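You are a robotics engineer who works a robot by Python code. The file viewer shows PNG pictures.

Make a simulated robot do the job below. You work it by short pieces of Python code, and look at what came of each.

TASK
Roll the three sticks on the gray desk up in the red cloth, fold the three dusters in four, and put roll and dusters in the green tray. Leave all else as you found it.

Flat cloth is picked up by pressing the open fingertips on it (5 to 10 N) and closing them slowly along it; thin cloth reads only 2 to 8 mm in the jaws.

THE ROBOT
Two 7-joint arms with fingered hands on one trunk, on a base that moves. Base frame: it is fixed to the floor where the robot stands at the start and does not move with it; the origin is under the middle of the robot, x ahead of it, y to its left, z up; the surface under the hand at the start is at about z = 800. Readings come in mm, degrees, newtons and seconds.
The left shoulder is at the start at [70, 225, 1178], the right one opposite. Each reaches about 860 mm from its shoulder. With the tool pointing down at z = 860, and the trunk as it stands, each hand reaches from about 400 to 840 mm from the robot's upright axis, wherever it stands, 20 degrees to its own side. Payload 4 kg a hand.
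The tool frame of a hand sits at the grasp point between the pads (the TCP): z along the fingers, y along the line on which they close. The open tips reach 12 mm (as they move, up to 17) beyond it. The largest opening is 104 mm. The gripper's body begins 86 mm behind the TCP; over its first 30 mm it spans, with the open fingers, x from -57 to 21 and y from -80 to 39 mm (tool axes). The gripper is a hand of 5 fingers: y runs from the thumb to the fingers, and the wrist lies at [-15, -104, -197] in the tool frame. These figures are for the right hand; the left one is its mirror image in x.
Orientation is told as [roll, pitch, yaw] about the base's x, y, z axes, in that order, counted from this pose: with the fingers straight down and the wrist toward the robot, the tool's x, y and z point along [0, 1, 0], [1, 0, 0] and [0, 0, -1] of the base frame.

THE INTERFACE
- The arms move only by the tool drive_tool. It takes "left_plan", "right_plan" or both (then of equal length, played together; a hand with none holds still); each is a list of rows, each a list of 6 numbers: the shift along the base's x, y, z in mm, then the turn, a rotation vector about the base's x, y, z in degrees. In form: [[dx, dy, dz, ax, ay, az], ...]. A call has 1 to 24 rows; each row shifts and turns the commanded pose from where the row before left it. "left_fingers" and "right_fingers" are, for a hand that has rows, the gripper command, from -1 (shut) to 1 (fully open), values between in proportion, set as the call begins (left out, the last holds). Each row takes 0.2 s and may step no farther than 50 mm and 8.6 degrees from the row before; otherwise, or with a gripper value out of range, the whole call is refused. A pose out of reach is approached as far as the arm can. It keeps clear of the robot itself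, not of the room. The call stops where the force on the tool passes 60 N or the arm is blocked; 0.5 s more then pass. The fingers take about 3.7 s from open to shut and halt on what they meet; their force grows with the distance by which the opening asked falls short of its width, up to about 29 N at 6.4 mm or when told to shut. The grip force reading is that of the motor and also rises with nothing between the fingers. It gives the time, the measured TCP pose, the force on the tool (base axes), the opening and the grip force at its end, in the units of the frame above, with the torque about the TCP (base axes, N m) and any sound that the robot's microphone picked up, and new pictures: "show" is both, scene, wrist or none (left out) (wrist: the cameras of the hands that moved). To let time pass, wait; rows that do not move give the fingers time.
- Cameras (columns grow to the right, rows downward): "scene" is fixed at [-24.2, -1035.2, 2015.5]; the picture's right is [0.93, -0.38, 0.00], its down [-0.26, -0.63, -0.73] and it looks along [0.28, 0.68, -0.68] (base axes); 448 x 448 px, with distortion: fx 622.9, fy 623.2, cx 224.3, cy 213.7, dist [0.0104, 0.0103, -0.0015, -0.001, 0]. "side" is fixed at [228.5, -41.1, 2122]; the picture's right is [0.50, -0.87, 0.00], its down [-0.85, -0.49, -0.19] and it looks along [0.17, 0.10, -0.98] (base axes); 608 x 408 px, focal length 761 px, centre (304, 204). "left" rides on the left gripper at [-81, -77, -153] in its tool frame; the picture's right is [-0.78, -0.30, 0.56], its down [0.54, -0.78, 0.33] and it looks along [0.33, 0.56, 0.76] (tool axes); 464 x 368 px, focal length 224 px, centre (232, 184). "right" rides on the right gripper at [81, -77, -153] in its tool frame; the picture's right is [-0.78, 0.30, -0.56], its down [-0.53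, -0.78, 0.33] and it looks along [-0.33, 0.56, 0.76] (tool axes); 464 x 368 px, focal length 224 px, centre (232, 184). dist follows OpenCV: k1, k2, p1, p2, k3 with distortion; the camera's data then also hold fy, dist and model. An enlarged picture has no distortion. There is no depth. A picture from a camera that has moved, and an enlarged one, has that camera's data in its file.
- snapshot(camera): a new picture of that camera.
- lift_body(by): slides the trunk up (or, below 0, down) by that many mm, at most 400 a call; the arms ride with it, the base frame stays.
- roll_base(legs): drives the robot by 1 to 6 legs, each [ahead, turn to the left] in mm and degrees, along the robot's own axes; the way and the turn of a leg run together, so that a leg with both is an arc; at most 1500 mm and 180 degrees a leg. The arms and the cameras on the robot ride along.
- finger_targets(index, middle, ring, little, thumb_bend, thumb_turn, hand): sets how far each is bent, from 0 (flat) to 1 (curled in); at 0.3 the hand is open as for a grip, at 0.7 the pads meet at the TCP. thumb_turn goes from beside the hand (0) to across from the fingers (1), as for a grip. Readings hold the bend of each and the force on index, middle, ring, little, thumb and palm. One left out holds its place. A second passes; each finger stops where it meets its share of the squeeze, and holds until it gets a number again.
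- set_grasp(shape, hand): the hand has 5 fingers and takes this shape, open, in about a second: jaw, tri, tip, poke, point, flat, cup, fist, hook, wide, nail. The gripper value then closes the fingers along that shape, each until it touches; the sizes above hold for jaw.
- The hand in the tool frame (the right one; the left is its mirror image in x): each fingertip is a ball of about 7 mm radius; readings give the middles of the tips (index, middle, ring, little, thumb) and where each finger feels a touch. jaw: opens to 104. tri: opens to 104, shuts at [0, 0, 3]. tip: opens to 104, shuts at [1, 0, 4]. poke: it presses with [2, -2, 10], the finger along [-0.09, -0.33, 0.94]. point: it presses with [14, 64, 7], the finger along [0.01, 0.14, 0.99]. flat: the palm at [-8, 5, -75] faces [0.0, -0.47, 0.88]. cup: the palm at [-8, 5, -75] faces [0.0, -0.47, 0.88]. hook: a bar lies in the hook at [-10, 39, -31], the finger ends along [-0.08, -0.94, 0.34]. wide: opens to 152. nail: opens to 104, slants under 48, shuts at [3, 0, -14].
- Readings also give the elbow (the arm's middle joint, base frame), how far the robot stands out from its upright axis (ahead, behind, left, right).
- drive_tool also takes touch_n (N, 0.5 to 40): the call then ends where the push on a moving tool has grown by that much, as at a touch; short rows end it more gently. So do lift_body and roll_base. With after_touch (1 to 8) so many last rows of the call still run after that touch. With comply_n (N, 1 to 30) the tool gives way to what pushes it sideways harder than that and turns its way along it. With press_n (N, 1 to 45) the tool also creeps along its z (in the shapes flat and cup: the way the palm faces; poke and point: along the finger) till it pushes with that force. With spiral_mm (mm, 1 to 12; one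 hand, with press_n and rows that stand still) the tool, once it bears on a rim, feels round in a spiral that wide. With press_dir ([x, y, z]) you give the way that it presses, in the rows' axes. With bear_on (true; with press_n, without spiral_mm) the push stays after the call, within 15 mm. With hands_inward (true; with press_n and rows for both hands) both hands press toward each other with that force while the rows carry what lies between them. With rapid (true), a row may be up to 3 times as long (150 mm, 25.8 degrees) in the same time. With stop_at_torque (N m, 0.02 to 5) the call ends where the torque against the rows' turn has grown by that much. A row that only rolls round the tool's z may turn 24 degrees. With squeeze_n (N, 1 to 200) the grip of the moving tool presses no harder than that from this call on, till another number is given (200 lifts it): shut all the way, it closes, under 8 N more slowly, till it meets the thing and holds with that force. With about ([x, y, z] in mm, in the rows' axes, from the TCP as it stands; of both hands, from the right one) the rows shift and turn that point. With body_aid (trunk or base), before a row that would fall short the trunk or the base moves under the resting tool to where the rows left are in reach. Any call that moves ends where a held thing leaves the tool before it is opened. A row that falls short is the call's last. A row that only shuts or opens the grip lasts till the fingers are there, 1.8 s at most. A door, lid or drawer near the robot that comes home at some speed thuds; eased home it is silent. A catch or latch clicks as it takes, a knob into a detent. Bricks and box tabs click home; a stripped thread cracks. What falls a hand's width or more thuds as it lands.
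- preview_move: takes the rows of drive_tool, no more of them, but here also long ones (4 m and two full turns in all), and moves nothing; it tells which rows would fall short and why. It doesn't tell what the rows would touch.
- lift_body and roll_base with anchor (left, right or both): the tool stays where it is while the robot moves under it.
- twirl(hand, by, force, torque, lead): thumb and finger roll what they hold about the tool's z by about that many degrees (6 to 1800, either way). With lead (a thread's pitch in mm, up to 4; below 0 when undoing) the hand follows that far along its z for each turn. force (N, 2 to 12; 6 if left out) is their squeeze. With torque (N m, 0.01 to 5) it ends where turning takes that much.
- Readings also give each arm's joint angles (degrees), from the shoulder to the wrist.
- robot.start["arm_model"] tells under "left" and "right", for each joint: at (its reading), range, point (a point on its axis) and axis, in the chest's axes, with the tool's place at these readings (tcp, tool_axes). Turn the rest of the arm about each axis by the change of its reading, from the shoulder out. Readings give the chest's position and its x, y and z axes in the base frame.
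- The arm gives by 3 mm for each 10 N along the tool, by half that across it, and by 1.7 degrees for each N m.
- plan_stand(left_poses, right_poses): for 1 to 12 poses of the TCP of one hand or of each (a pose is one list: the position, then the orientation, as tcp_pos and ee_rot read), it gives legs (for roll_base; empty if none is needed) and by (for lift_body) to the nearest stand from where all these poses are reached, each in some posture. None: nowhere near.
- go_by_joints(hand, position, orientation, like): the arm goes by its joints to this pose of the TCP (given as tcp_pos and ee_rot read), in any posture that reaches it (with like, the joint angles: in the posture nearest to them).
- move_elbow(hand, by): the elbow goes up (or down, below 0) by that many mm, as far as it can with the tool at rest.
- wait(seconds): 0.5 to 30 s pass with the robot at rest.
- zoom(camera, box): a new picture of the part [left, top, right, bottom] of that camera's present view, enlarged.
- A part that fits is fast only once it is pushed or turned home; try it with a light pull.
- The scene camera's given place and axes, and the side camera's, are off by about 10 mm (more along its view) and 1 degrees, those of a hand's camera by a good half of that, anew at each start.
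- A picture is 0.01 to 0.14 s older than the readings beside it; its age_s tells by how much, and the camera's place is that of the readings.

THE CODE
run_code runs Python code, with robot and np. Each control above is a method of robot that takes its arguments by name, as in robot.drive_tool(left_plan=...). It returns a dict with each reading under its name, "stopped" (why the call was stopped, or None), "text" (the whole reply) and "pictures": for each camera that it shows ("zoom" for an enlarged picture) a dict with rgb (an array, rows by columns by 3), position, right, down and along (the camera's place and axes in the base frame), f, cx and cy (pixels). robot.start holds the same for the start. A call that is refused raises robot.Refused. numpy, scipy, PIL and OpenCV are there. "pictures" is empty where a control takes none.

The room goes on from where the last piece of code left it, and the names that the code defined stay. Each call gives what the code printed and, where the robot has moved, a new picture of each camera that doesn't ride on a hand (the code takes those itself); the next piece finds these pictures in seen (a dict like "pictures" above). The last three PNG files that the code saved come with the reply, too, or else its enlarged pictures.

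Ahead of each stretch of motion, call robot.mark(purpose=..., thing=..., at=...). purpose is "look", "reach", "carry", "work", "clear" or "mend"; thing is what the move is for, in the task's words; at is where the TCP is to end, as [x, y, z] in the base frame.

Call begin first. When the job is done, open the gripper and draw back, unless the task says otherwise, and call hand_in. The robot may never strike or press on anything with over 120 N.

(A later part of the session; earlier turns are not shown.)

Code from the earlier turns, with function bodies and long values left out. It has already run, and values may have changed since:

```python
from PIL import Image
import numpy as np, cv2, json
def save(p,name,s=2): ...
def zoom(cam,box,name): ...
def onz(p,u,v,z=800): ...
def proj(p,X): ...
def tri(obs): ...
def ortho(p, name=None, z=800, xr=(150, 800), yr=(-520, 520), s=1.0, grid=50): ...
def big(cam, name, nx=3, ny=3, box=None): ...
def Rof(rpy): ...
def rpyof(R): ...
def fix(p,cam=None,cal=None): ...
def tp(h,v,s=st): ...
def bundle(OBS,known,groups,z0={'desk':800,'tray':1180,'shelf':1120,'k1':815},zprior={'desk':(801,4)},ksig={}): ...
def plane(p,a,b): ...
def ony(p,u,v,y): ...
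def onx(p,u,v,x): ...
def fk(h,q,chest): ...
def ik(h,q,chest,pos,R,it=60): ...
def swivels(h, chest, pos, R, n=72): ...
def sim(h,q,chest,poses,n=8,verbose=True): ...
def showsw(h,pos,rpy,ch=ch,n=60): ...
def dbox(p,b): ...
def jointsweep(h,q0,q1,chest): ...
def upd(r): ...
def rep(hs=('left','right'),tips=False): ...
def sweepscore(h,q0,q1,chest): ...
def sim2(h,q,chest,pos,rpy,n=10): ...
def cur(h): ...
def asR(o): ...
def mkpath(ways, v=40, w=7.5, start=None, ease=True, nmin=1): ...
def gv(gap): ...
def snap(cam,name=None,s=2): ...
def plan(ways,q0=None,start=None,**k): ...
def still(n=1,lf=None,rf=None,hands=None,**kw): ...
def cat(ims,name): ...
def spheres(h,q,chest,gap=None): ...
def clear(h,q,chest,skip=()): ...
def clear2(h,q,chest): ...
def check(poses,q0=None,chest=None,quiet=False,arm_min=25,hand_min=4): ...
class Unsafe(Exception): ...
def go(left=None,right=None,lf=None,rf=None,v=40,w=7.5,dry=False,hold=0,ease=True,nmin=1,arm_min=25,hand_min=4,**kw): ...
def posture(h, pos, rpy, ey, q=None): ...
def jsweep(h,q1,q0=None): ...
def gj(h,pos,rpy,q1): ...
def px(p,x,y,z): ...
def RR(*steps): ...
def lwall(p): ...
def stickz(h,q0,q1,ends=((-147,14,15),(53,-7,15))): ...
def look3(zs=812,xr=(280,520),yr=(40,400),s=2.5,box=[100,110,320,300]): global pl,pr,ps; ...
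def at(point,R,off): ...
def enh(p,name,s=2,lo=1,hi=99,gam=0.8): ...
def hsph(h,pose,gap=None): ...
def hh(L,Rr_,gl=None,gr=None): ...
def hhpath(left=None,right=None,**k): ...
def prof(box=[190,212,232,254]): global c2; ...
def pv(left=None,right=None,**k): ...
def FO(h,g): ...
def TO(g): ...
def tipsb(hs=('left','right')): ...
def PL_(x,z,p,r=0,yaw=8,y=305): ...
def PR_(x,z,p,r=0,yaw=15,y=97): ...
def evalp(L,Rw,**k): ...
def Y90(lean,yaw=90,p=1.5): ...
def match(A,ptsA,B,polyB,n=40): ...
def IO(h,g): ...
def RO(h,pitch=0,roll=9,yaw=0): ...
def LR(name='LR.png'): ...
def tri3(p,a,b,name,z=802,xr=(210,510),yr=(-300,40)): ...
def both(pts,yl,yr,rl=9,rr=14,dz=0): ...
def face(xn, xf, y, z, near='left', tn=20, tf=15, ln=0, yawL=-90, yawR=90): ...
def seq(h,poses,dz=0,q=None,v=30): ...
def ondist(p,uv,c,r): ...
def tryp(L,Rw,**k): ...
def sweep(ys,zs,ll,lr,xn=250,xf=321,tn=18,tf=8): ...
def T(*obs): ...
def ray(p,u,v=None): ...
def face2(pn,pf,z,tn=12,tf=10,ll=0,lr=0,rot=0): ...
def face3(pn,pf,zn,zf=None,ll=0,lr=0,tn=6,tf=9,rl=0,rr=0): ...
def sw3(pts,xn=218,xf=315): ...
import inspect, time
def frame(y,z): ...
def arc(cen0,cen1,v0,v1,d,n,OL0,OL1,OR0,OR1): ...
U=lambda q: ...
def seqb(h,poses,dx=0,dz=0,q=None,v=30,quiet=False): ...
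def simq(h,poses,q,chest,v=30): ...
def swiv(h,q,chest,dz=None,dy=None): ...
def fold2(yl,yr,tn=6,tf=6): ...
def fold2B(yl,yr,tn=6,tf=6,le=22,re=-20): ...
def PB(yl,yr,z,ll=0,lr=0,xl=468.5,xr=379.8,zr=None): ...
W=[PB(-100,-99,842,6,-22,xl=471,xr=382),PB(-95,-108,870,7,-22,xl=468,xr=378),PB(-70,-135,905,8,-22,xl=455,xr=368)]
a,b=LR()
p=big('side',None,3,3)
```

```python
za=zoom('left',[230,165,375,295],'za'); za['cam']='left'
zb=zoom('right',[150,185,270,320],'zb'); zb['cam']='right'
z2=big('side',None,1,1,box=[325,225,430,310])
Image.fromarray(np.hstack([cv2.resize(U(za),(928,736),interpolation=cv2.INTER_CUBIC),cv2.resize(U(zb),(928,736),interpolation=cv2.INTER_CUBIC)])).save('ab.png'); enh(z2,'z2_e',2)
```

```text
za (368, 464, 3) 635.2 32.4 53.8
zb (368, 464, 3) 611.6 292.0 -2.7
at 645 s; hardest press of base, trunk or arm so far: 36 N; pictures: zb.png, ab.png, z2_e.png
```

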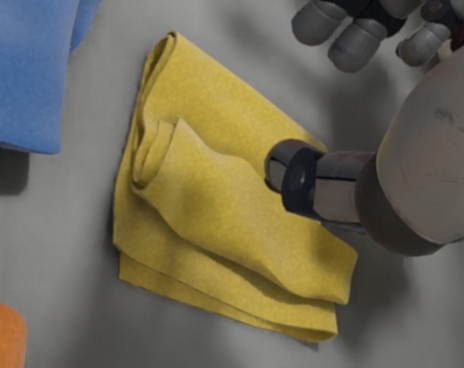

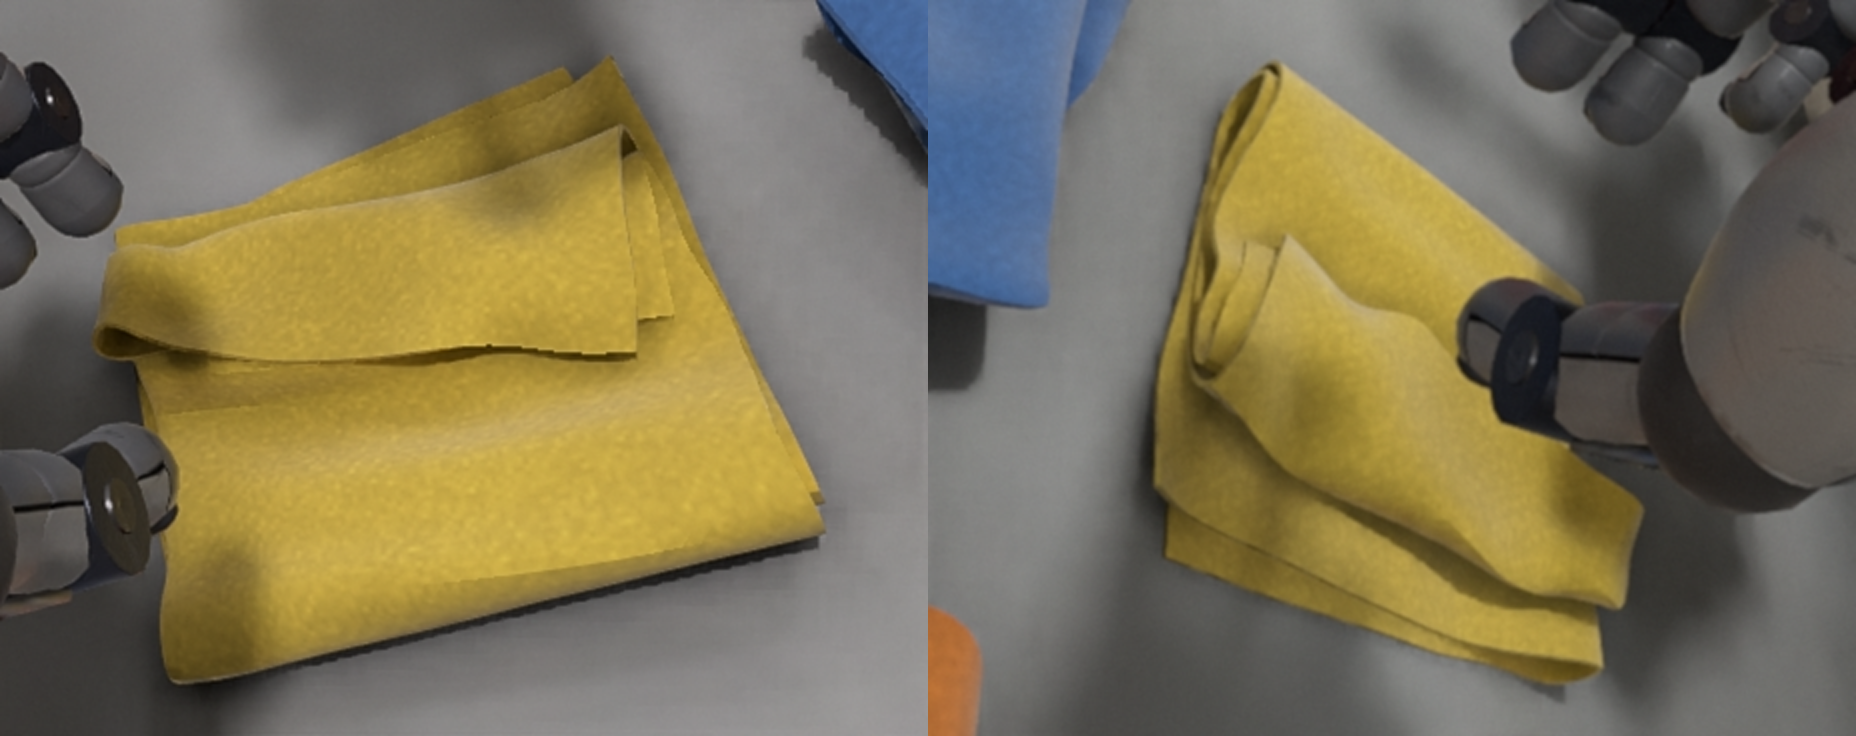

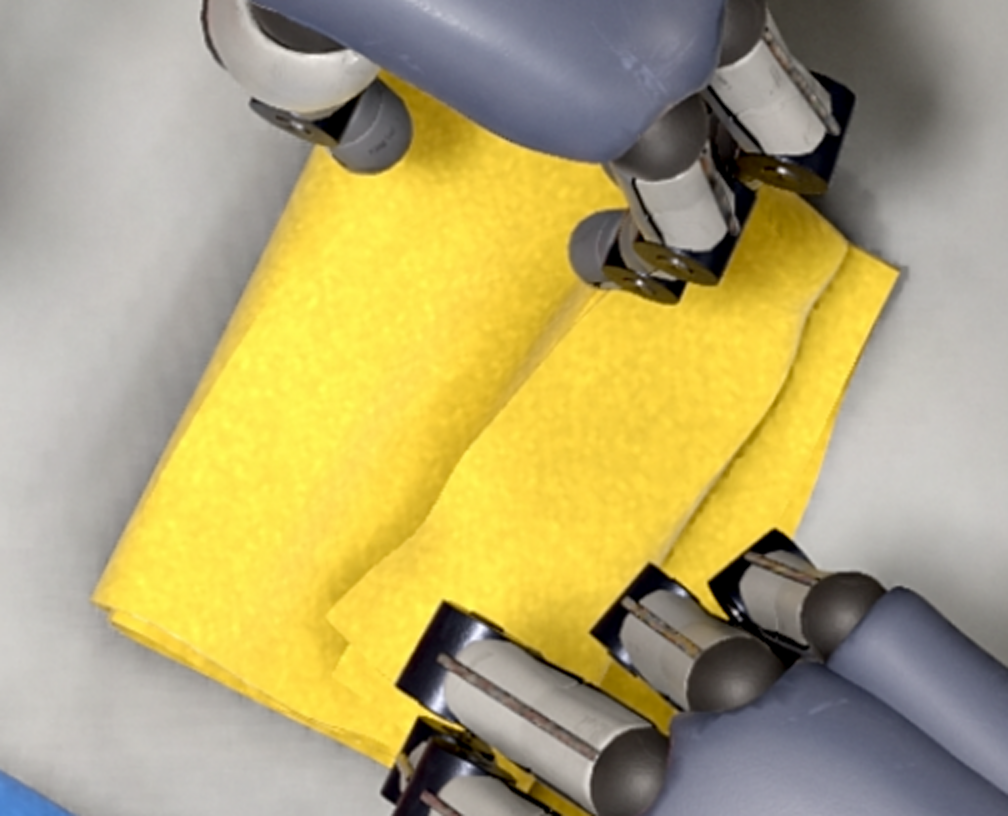

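```python
h2=lambda u,v:(u/2,v/2); r2=lambda u,v:((u-928)/2,v/2)
print('outer corner',T((za,h2(636,353)),(zb,r2(1287,236)),(z2,h2(328,615))))
print('inner corner',T((za,h2(673,316)),(zb,r2(1243,241)),(z2,h2(332,677))))
print('far corner',T((za,h2(100,345)),(zb,r2(1641,505))))
print('fold near',T((za,h2(625,127)),(zb,r2(1197,378))))
print('fold far',T((za,h2(110,255)),(zb,r2(1621,607)),(z2,h2(847,243))))
print('crease near',T((za,h2(823,528)),(zb,r2(1279,63)),(z2,h2(93,600))))
print('low corners',T((za,h2(612,57)),(zb,r2(1155,486))),T((za,h2(565,68)),(zb,r2(1166,557))),T((za,h2(117,232)),(zb,r2(1601,665)),(z2,h2(897,270))))
A=fix(za);B=fix(zb);D=fix(z2)
eD=np.array([(328,615),(370,572),(420,530),(445,482),(470,445),(520,385),(560,335),(600,290)])/2
match(B,[r2(1320,270),r2(1355,303),r2(1420,320),r2(1455,355)],D,eD)
eB=np.array([r2(1287,236),r2(1320,270),r2(1355,303),r2(1420,320),r2(1455,355),r2(1520,420),r2(1570,450),r2(1641,505)])
match(A,[h2(560,350),h2(490,345),h2(420,353),h2(340,360),h2(260,358),h2(180,350)],B,eB)
```

```text
outer corner (array([384.7, -83.8, 811. ]), [0.7, 0.6, 1.1])
inner corner (array([375.8, -89.8, 808.5]), [0.8, 1.0, 0.9])
far corner (array([ 488.6, -110. ,  827.8]), [0.5, 0.5])
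fold near (array([ 370.6, -129.4,  813.3]), [1.5, 1.5])
fold far (array([ 487.5, -133.5,  822.3]), [1.3, 0.5, 1.5])
crease near (array([366.4, -45.7, 818.2]), [0.5, 0.4, 0.5])
low corners (array([ 369. , -149.8,  809.3]), [0.4, 0.4]) (array([ 379.1, -156.3,  801.7]), [0.1, 0.1]) (array([ 488.8, -143.9,  814.9]), [1.4, 0.6, 1.6])
(196.0, 135.0) [183. 288.] [395.5 -86.  809.7] [0.1, 0.1]
(213.5, 151.5) [207. 267.] [406.  -90.  811.2] [0.0, 0.0]
(246.0, 160.0) [229. 232.] [419.8 -90.4 818.6] [0.0, 0.0]
(263.5, 177.5) [250. 204.] [432.8 -92.6 817.6] [0.1, 0.1]
(280.0, 175.0) [200. 139.] [397.1 -88.5 811.6] [0.0, 0.0]
(245.0, 172.5) [224. 154.] [409.  -91.6 815. ] [0.1, 0.1]
(210.0, 176.5) [250. 164.] [421.8 -91.9 819.4] [0.0, 0.0]
(170.0, 180.0) [273. 187.] [438.1 -95.4 818.7] [0.0, 0.0]
(130.0, 179.0) [297. 210.] [ 454.8 -100.2  819.3] [0.1, 0.1]
(90.0, 175.0) [326. 229.] [ 470.7 -104.7  824.4] [0.0, 0.0]
at 645 s; hardest press of base, trunk or arm so far: 36 N; pictures: none, as the robot has not moved
```

```python
def attip(X,Rm,t): return (np.array(X,float)-Rm@np.array(t,float),Rm)
th=(0,-38,2.5); Rs=RO('left',-30,6,-78)
Lw=[attip((458,-45,880),RO('left',-16,6,-78),th),attip((462,-70,845),Rs,th),attip((464,-90,820),Rs,th)]
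Rw=[((335,-190,920),RO('right',-24,-4,90)),((300,-235,925),RO('right',-26,2,90)),((275,-265,925),RO('right',-28,6,90))]
L2=[attip(X,Rs,th) for X in [(463,-104,819.5),(462,-117,826),(460,-131,833),(458,-148,832),(456,-163,828)]]
print(evalp(Lw,Rw)); seq('left',Lw+L2)
```

```text
{'left': (77, 50, 253, 21, np.float64(0.0)), 'right': (178, 127, -496, 15, np.float64(0.0)), 'hh': (66, 7, 6)}
   left [466. -80. 893.] q [ 56.   7. -52.  56.  88. -60. -52.] elb [ 208.  248. 1045.] err 0.0 mg 30 arm 83 ('fore0.8', 'shelf') hand 58 ('hand14', 'shelf')
   left [ 469. -101.  866.] q [ 49.   3. -44.  48.  98. -56. -72.] elb [ 188.  228. 1014.] err 0.0 mg 26 arm 108 ('fore0.8', 'shelf') hand 75 ('hand10', 'desk')
   left [ 471. -121.  841.] q [ 50.  -2. -43.  38.  99. -56. -79.] elb [ 191.  199. 1020.] err 0.0 mg 21 arm 126 ('fore0.8', 'desk') hand 50 ('hand10', 'desk')
   left [ 470. -135.  841.] q [ 51.  -4. -43.  36.  99. -55. -79.] elb [ 192.  188. 1023.] err 0.0 mg 19 arm 126 ('fore0.8', 'desk') hand 50 ('hand10', 'desk')
   left [ 469. -148.  847.] q [ 51.  -5. -44.  36.  98. -54. -78.] elb [ 193.  181. 1026.] err 0.0 mg 18 arm 132 ('fore0.8', 'desk') hand 56 ('hand10', 'desk')
   left [ 467. -162.  854.] q [ 52.  -6. -44.  36.  98. -53. -77.] elb [ 194.  174. 1029.] err 0.0 mg 17 arm 138 ('fore0.8', 'desk') hand 63 ('hand10', 'desk')
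   left [ 465. -179.  853.] q [ 53.  -9. -44.  33.  98. -52. -78.] elb [ 195.  159. 1035.] err 0.0 mg 14 arm 138 ('fore0.8', 'desk') hand 62 ('hand10', 'desk')
   left [ 463. -194.  849.] q [ 54. -12. -44.  29.  98. -51. -80.] elb [ 195.  143. 1042.] err 0.0 mg 11 arm 137 ('fore0.8', 'desk') hand 58 ('hand10', 'desk')
at 645 s; hardest press of base, trunk or arm so far: 36 N; pictures: none, as the robot has not moved
```

```python
robot.mark(purpose='mend',thing='yellow duster (turn the hem flat)',at=[463,-194,849])
r=go(Lw,Rw,lf=gv(60),v=22)
rep(tips=True); tipsb(['left'])
a,b=LR()
za=zoom('left',[200,170,350,300],'za'); za['cam']='left'; z1=big('scene',None,1,1,box=[212,255,282,325])
Image.fromarray(np.hstack([cv2.resize(U(za),(928,736),interpolation=cv2.INTER_CUBIC),cv2.resize(U(z1),(736,736),interpolation=cv2.INTER_CUBIC)])).save('ab.png')
```

```text
t 647.7 stopped None chest [-141.3, 0.1, 1218.3]
left [471.3, -120.9, 841.7] [-6.0, -30.2, -78.3] F [-0.3, 0.8, 0.3] gap 59.1 grip 0.1 ff [0.0, 0.0, 0.1, 0.0, 0.0, 0.0] 
   q [50.9, -1.6, -45.1, 38.0, 101.4, -55.2, -79.4] elbow [193.0, 202.0, 1022.0] clear 156 ('upper', 'lwall')
   tips [[-8.9, 37.8, 3.8], [9.0, 36.9, 4.1], [24.7, -6.7, -54.7], [36.0, -9.4, -62.1], [0.1, -38.2, 2.9]] bend [0.47, 0.47, 0.95, 0.96, 0.48, 1.0]
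right [274.6, -264.9, 925.5] [6.0, -28.0, 89.8] F [2.3, 1.3, 2.7] gap 30.9 grip 0.1 ff [0.1, 0.1, 0.0, 0.0, 0.1, 0.1] 
   q [55.6, 72.1, -76.8, 92.0, 148.9, -68.4, -96.2] elbow [30.0, -533.0, 1154.0] clear 161 ('hand14', 'cab')
   tips [[8.3, 21.6, 3.2], [-9.0, 21.7, 3.7], [-24.7, -7.2, -55.6], [-37.5, -8.0, -61.7], [0.5, -23.2, 4.1]] bend [0.58, 0.59, 0.95, 0.96, 0.58, 1.0]
left [[469.2, -156.2, 858.3], [486.6, -152.9, 855.9], [494.5, -83.6, 883.1], [505.2, -75.8, 887.1], [464.7, -90.0, 820.0]]
za (368, 464, 3) 635.2 110.3 39.6
at 648 s; hardest press of base, trunk or arm so far: 36 N; pictures: scene, side, LR.png, za.png, ab.png
```

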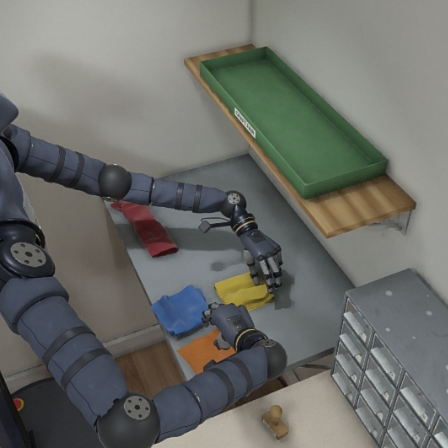

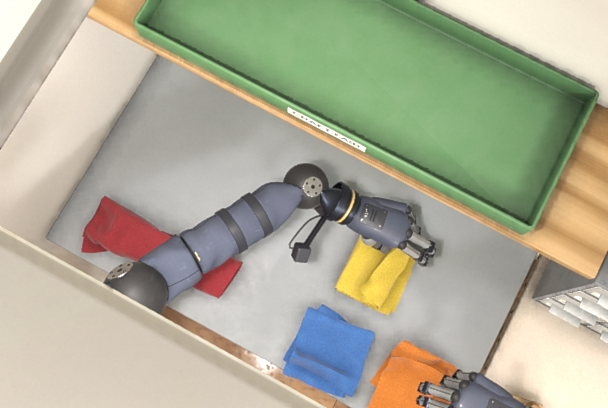

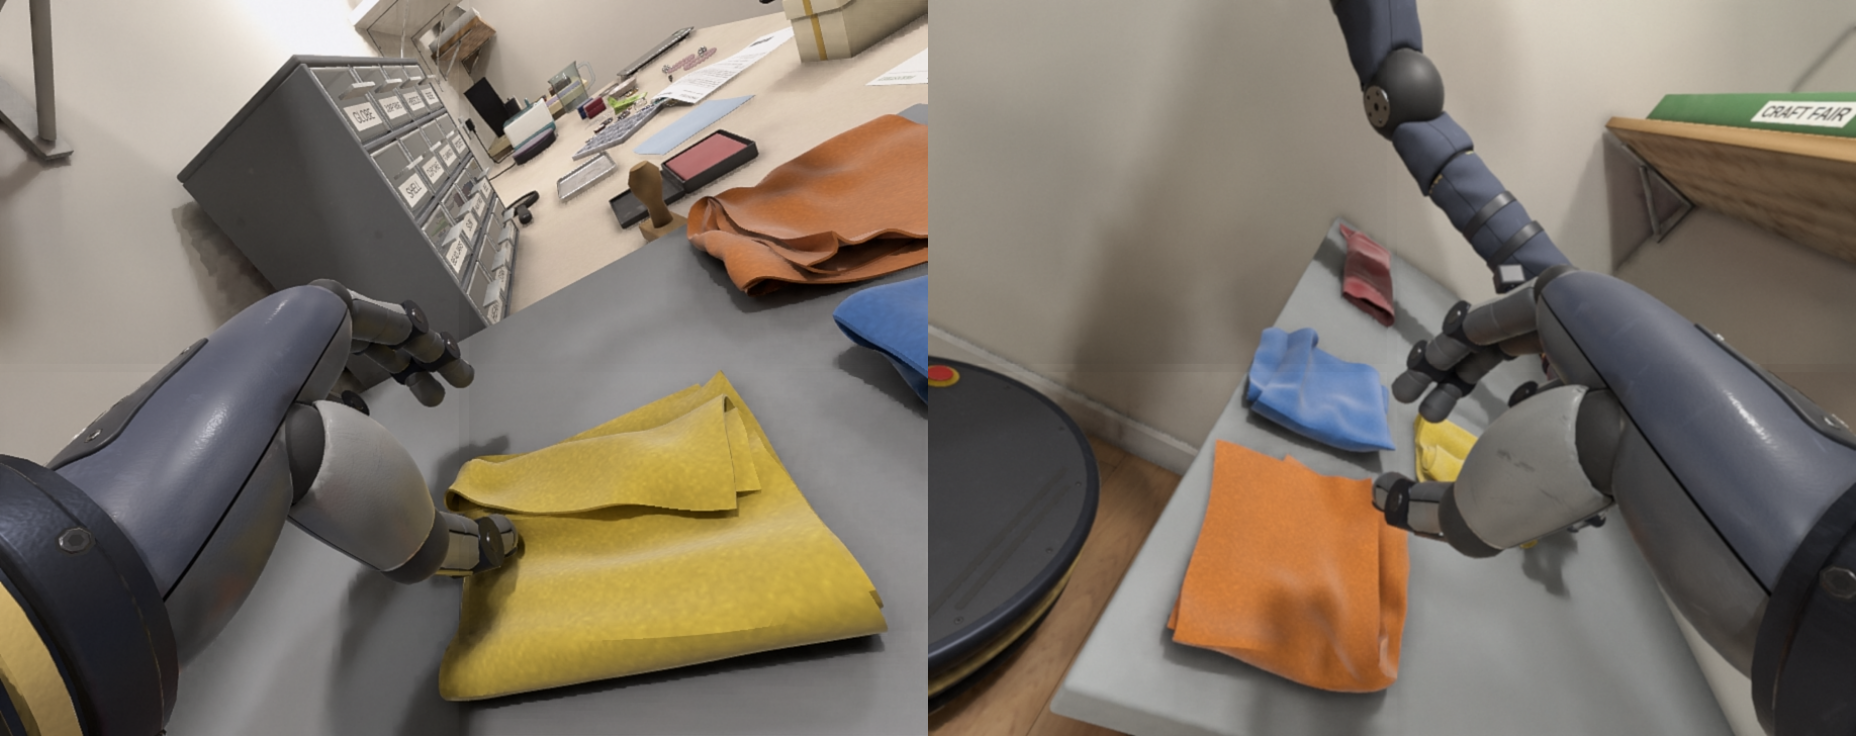

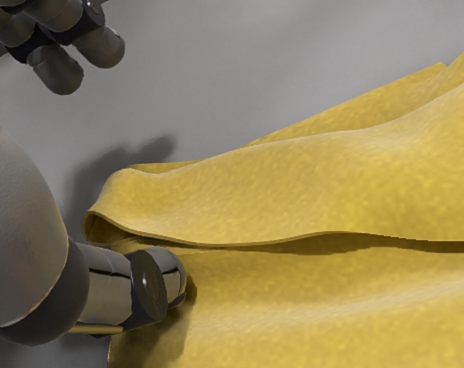

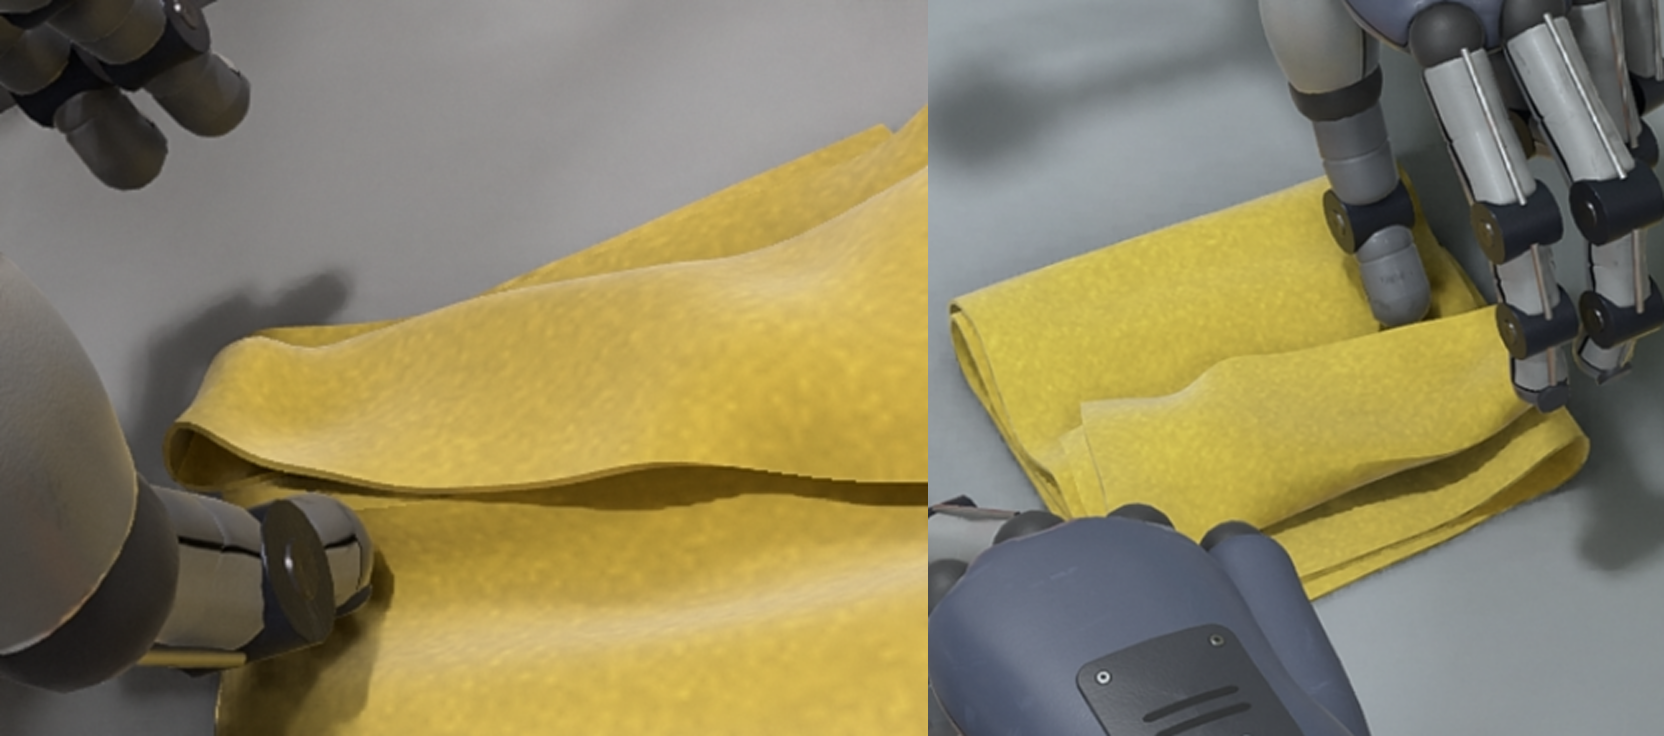

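```python
L2=[attip(X,Rs,th) for X in [(465,-99,817),(465,-110,817.5),(464,-119,825),(462,-131,833),(458,-147,833),(453,-162,828)]]
r=go(L2,None,v=7,hand_min=0)
rep(['left']); tipsb(['left'])
time.sleep(1)
za=zoom('left',[200,170,420,350],'za'); za['cam']='left'; z1=big('scene',None,1,1,box=[212,255,292,335])
Image.fromarray(np.hstack([cv2.resize(U(za),(928,736),interpolation=cv2.INTER_CUBIC),cv2.resize(U(z1),(736,736),interpolation=cv2.INTER_CUBIC)])).save('ab.png')
```

```text
t 650.6 stopped None chest [-141.3, -0.4, 1218.6]
left [459.2, -193.3, 848.8] [-6.0, -30.1, -77.8] F [1.4, 0.4, 0.4] gap 59.1 grip 0.1 ff [0.0, 0.1, 0.0, 0.1, 0.0, 0.0] 
   q [58.5, -6.6, -69.8, 32.2, 126.0, -43.3, -81.8] elbow [210.0, 168.0, 1055.0] clear 138 ('hand1', 'cab')
left [[457.4, -228.6, 865.3], [474.8, -225.2, 863.0], [482.1, -155.8, 890.3], [492.7, -148.0, 894.3], [452.3, -162.5, 827.1]]
za (368, 464, 3) 458.7 72.5 28.6
at 651 s; hardest press of base, trunk or arm so far: 36 N; pictures: scene, side, za.png, ab.png
```

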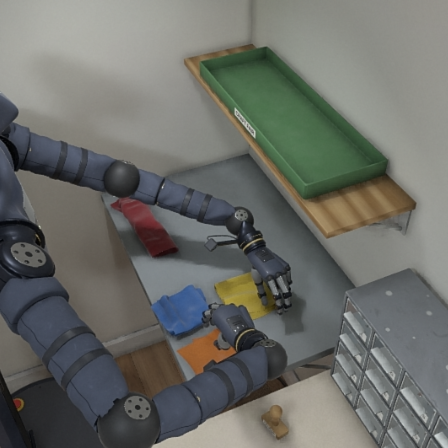

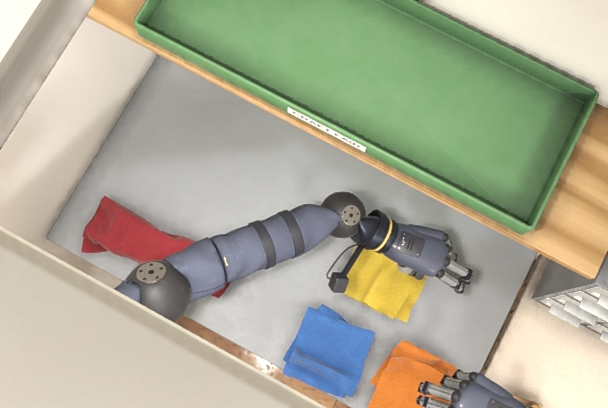

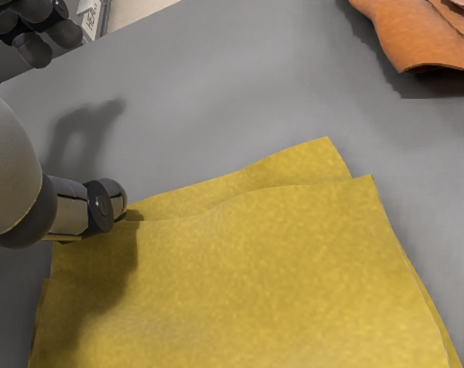

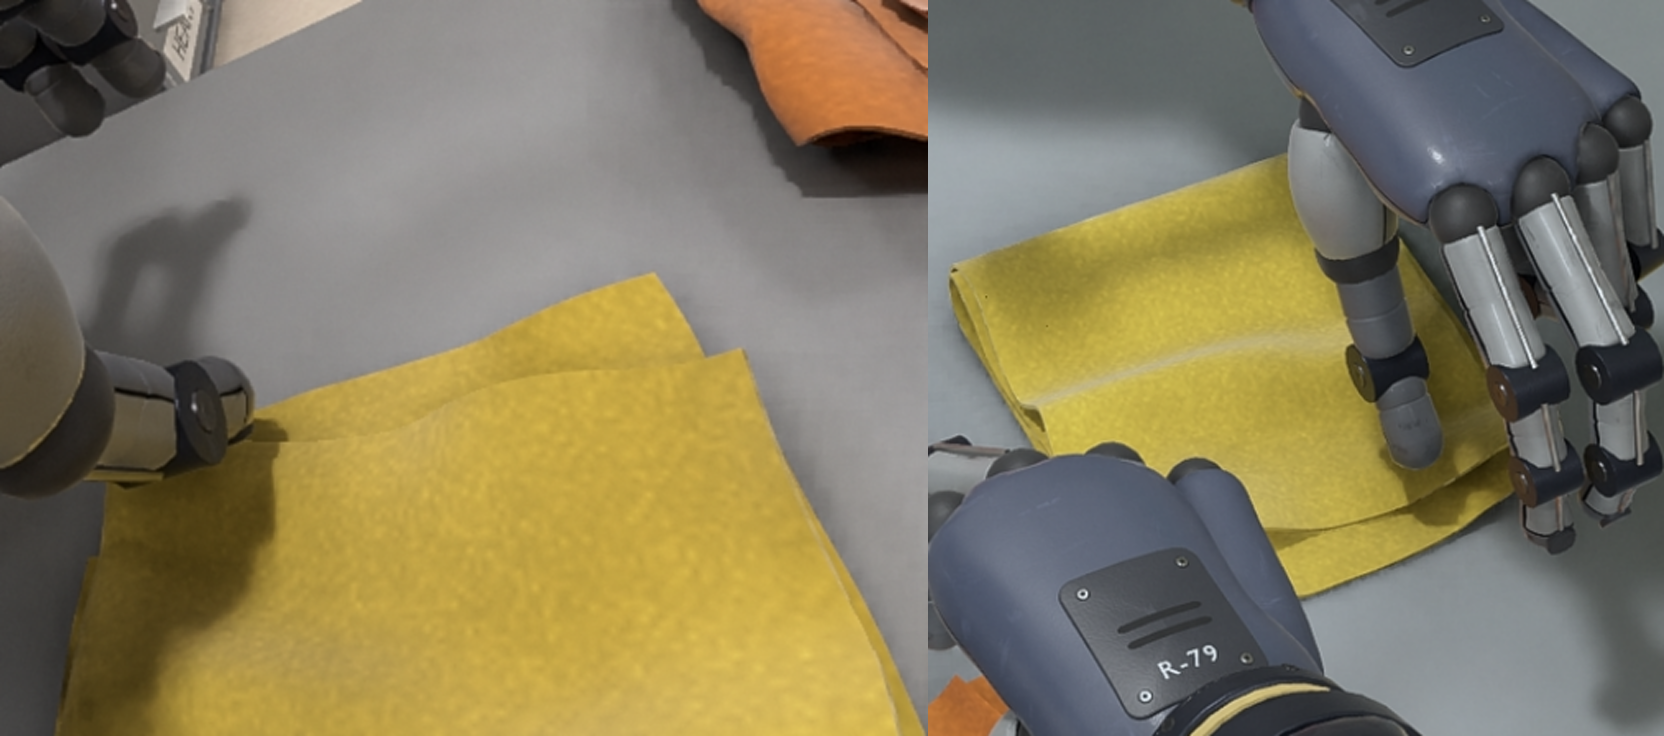

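```python
p=big('side',None,3,3); ortho(fix(p),'o1.png',z=808,xr=(185,520),yr=(-345,40),s=3,grid=25)
A=fix(za)
print(onz(A,654/2,274/2,803),onz(A,743/2,349/2,808))
q=big('side',None,3,3); ortho(fix(q),'o2.png',z=1229,xr=(470,710),yr=(-260,360),s=2,grid=25)
```

```text
[ 375.6 -186.5  803. ] [ 367.2 -163.8  808. ]
at 651 s; hardest press of base, trunk or arm so far: 36 N; pictures: o1.png, o2.png
```

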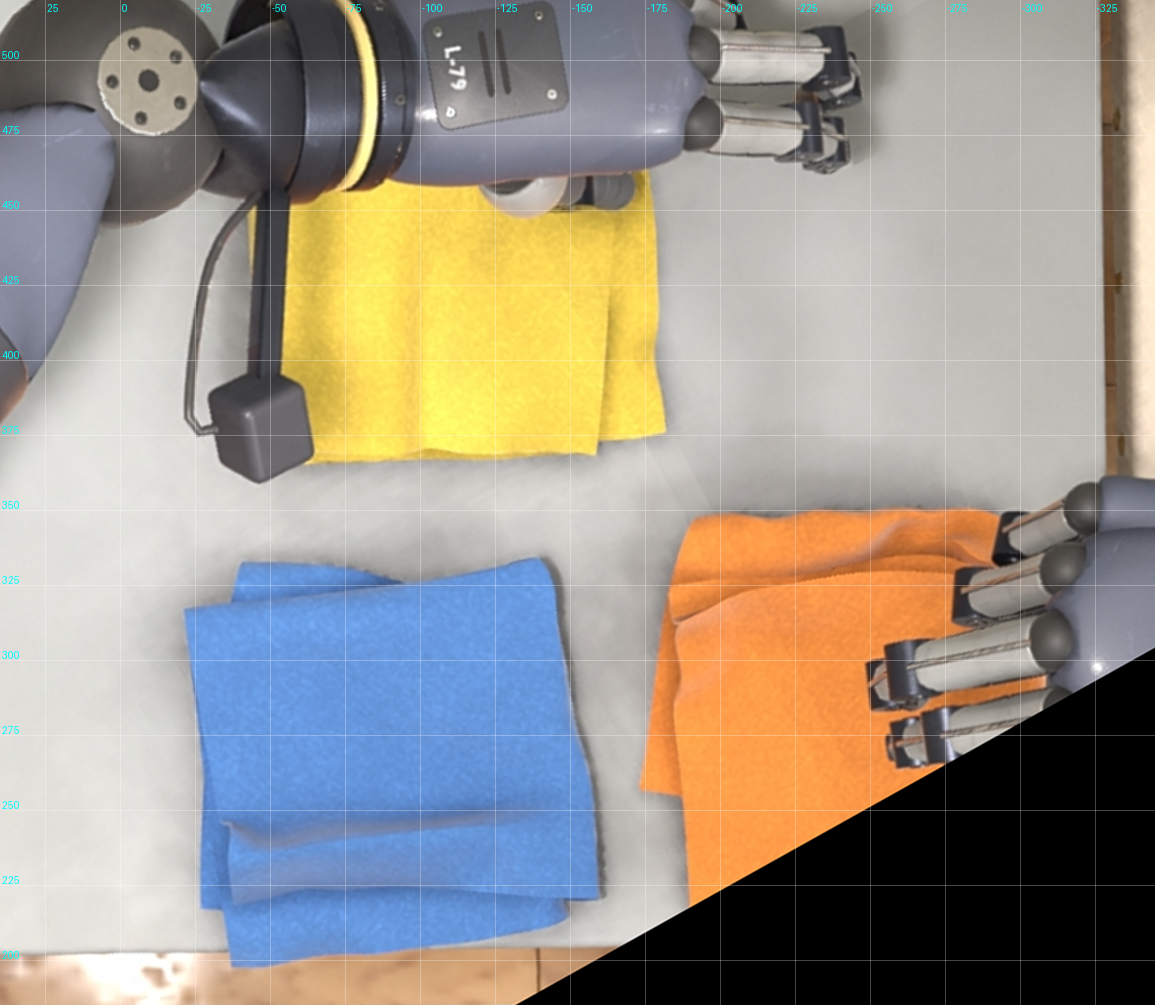

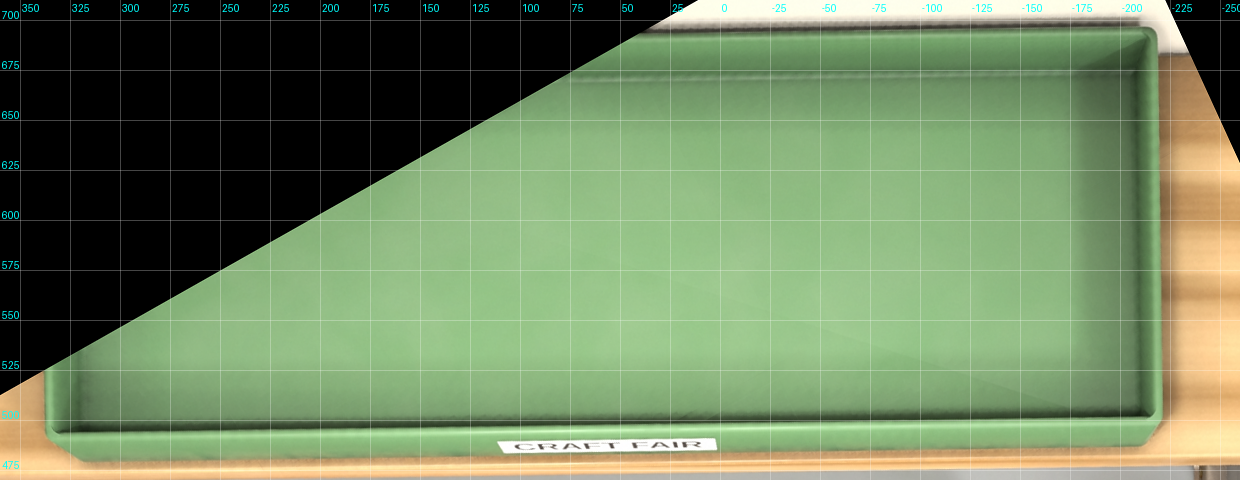

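```python
zb=zoom('right',[190,105,245,170],'zb'); zb['cam']='right'
z1=big('scene',None,1,1,box=[105,185,185,265]); z2=big('side',None,2,2,box=[70,185,255,305])
Image.fromarray(np.hstack([cv2.resize(U(zb),(928,736),interpolation=cv2.INTER_CUBIC),cv2.resize(U(z1),(736,736),interpolation=cv2.INTER_CUBIC)])).save('ab.png')
ortho(fix(z2),'o1.png',z=815,xr=(190,360),yr=(90,420),s=4,grid=25)
import glob,os; print(sorted(glob.glob('*.png'),key=os.path.getmtime)[-60:])
```

```text
zb (368, 464, 3) 1270.3 314.1 447.3
['bright2.png', 'z1e.png', 'z2e.png', 'bleft2.png', 'z3e.png', 'z4e.png', 'z1.png.png', 'z3.png.png', 'z2.png.png', 'scene_now.png', 'side_now.png', 'L_now.png', 'R_now.png', 'zz.png', 'o3.png', 'o4.png', 'o5.png', 'Rb.png', 'zz2.png', 'o6.png', 'zd.png', 'zb2.png.png', 'za2.png.png', 'zb3.png', 'zb3e.png', 'o8.png', 'z3.png', 'ov.png', 'sd.png', 'o9.png', 'o10.png', 'o7.png', 'sc.png', 'za2.png', 'La.png', 'o11.png', 'z1.png', 'z2.png', 'e1.png', 'e2.png', 'e3.png', 'scene.png.png', 'side.png.png', 'za_e.png', 'sz.png', 'zc.png', 'abc.png', 's3.png', 'z1_e.png', 'zb_m.png', 'zo.png', 'zb_e.png', 't3.png', 'z2_e.png', 'LR.png', 'za.png', 'o2.png', 'zb.png', 'ab.png', 'o1.png']
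at 651 s; hardest press of base, trunk or arm so far: 36 N; pictures: zb.png, ab.png, o1.png
```

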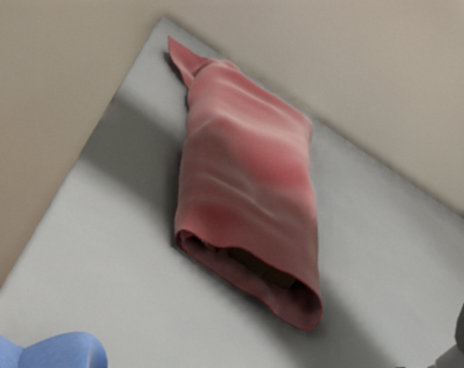

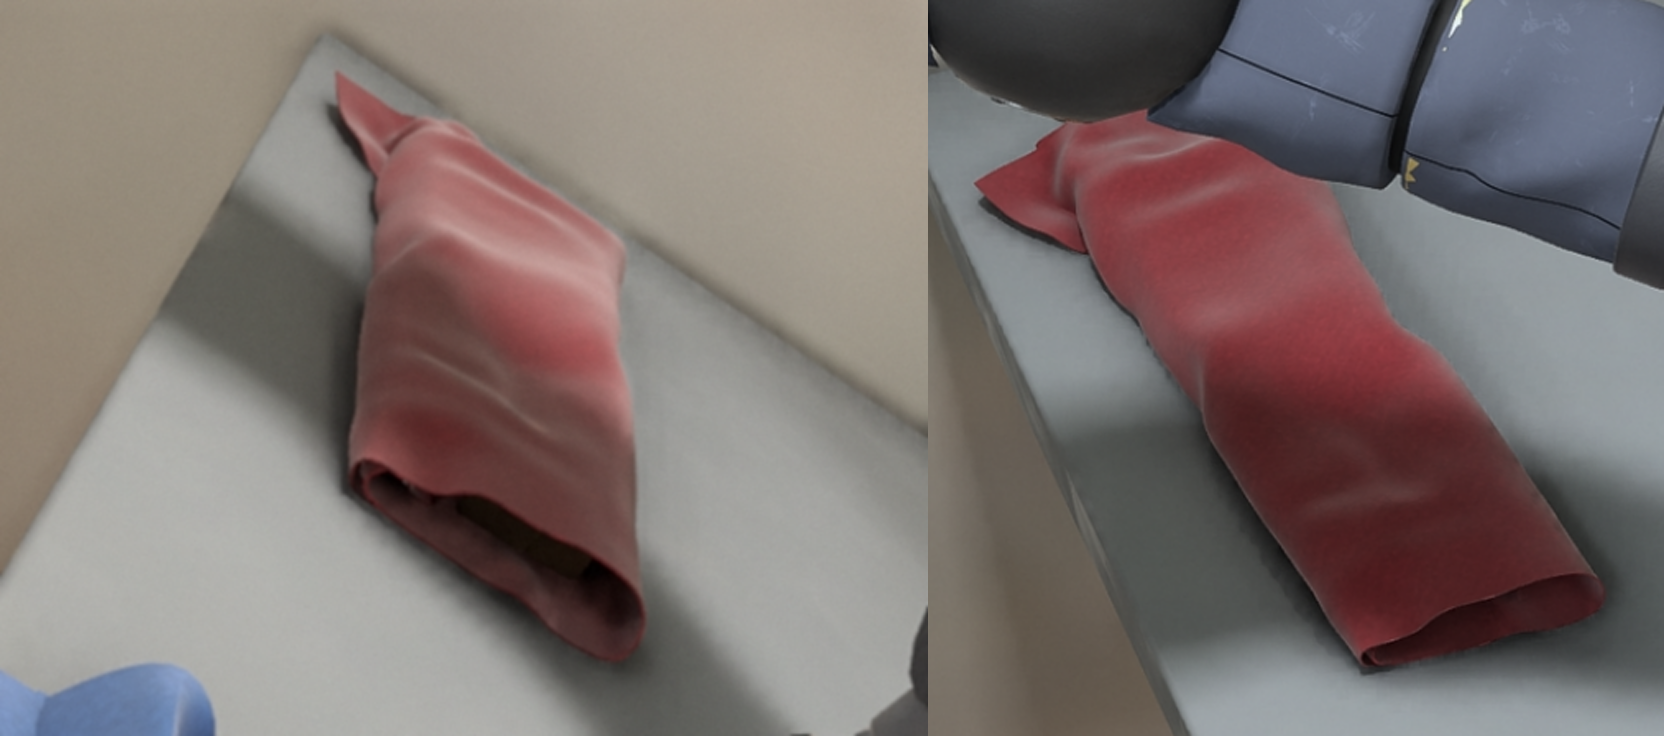

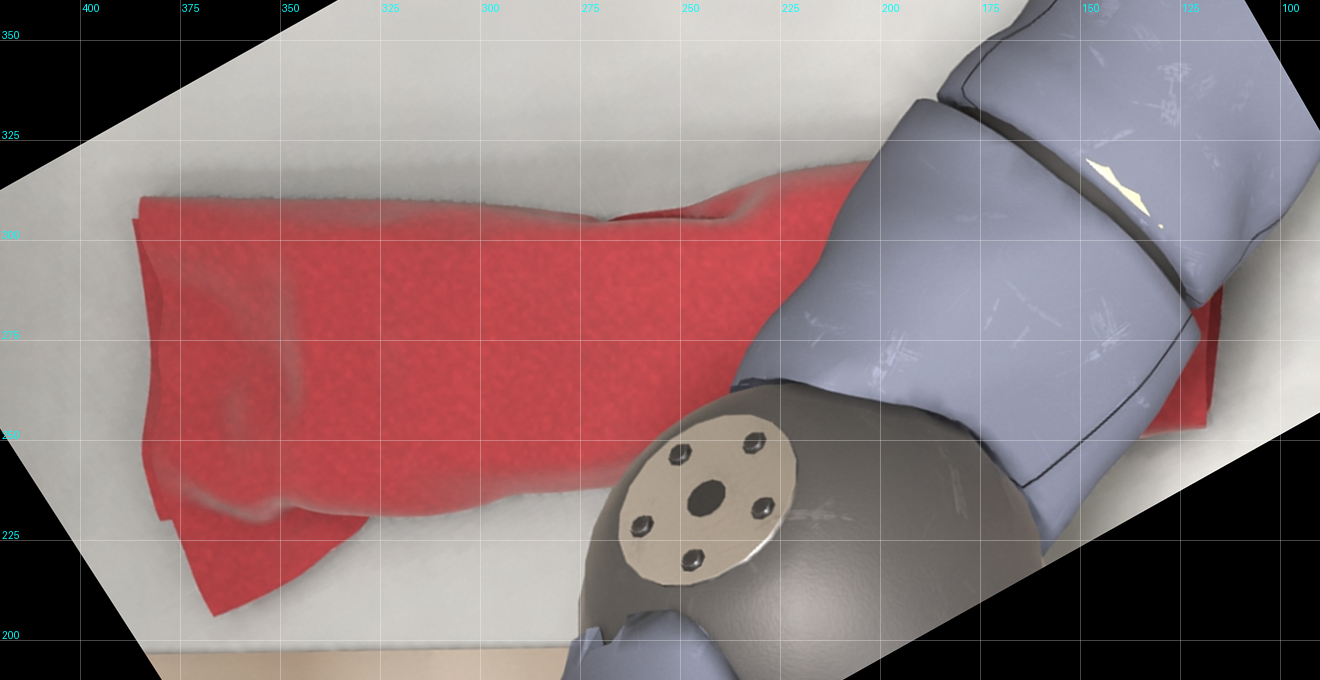

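```python
zb=zoom('right',[110,205,255,355],'zb'); zb['cam']='right'
zc=zoom('right',[150,150,245,235],'zc'); zc['cam']='right'
za=zoom('left',[320,110,464,230],'za'); za['cam']='left'
z1=big('scene',None,2,2,box=[140,275,270,400])
Image.fromarray(np.hstack([cv2.resize(U(za),(928,736),interpolation=cv2.INTER_CUBIC),cv2.resize(U(zb),(928,736),interpolation=cv2.INTER_CUBIC)])).save('ab.png'); enh(z1,'z1_e',1.2); enh(zc,'zc_e',2)
```

```text
zb (368, 464, 3) 550.5 353.4 -51.5
zc (368, 464, 3) 971.4 381.4 147.2
za (368, 464, 3) 688.1 -247.5 226.9
at 651 s; hardest press of base, trunk or arm so far: 36 N; pictures: ab.png, z1_e.png, zc_e.png
```

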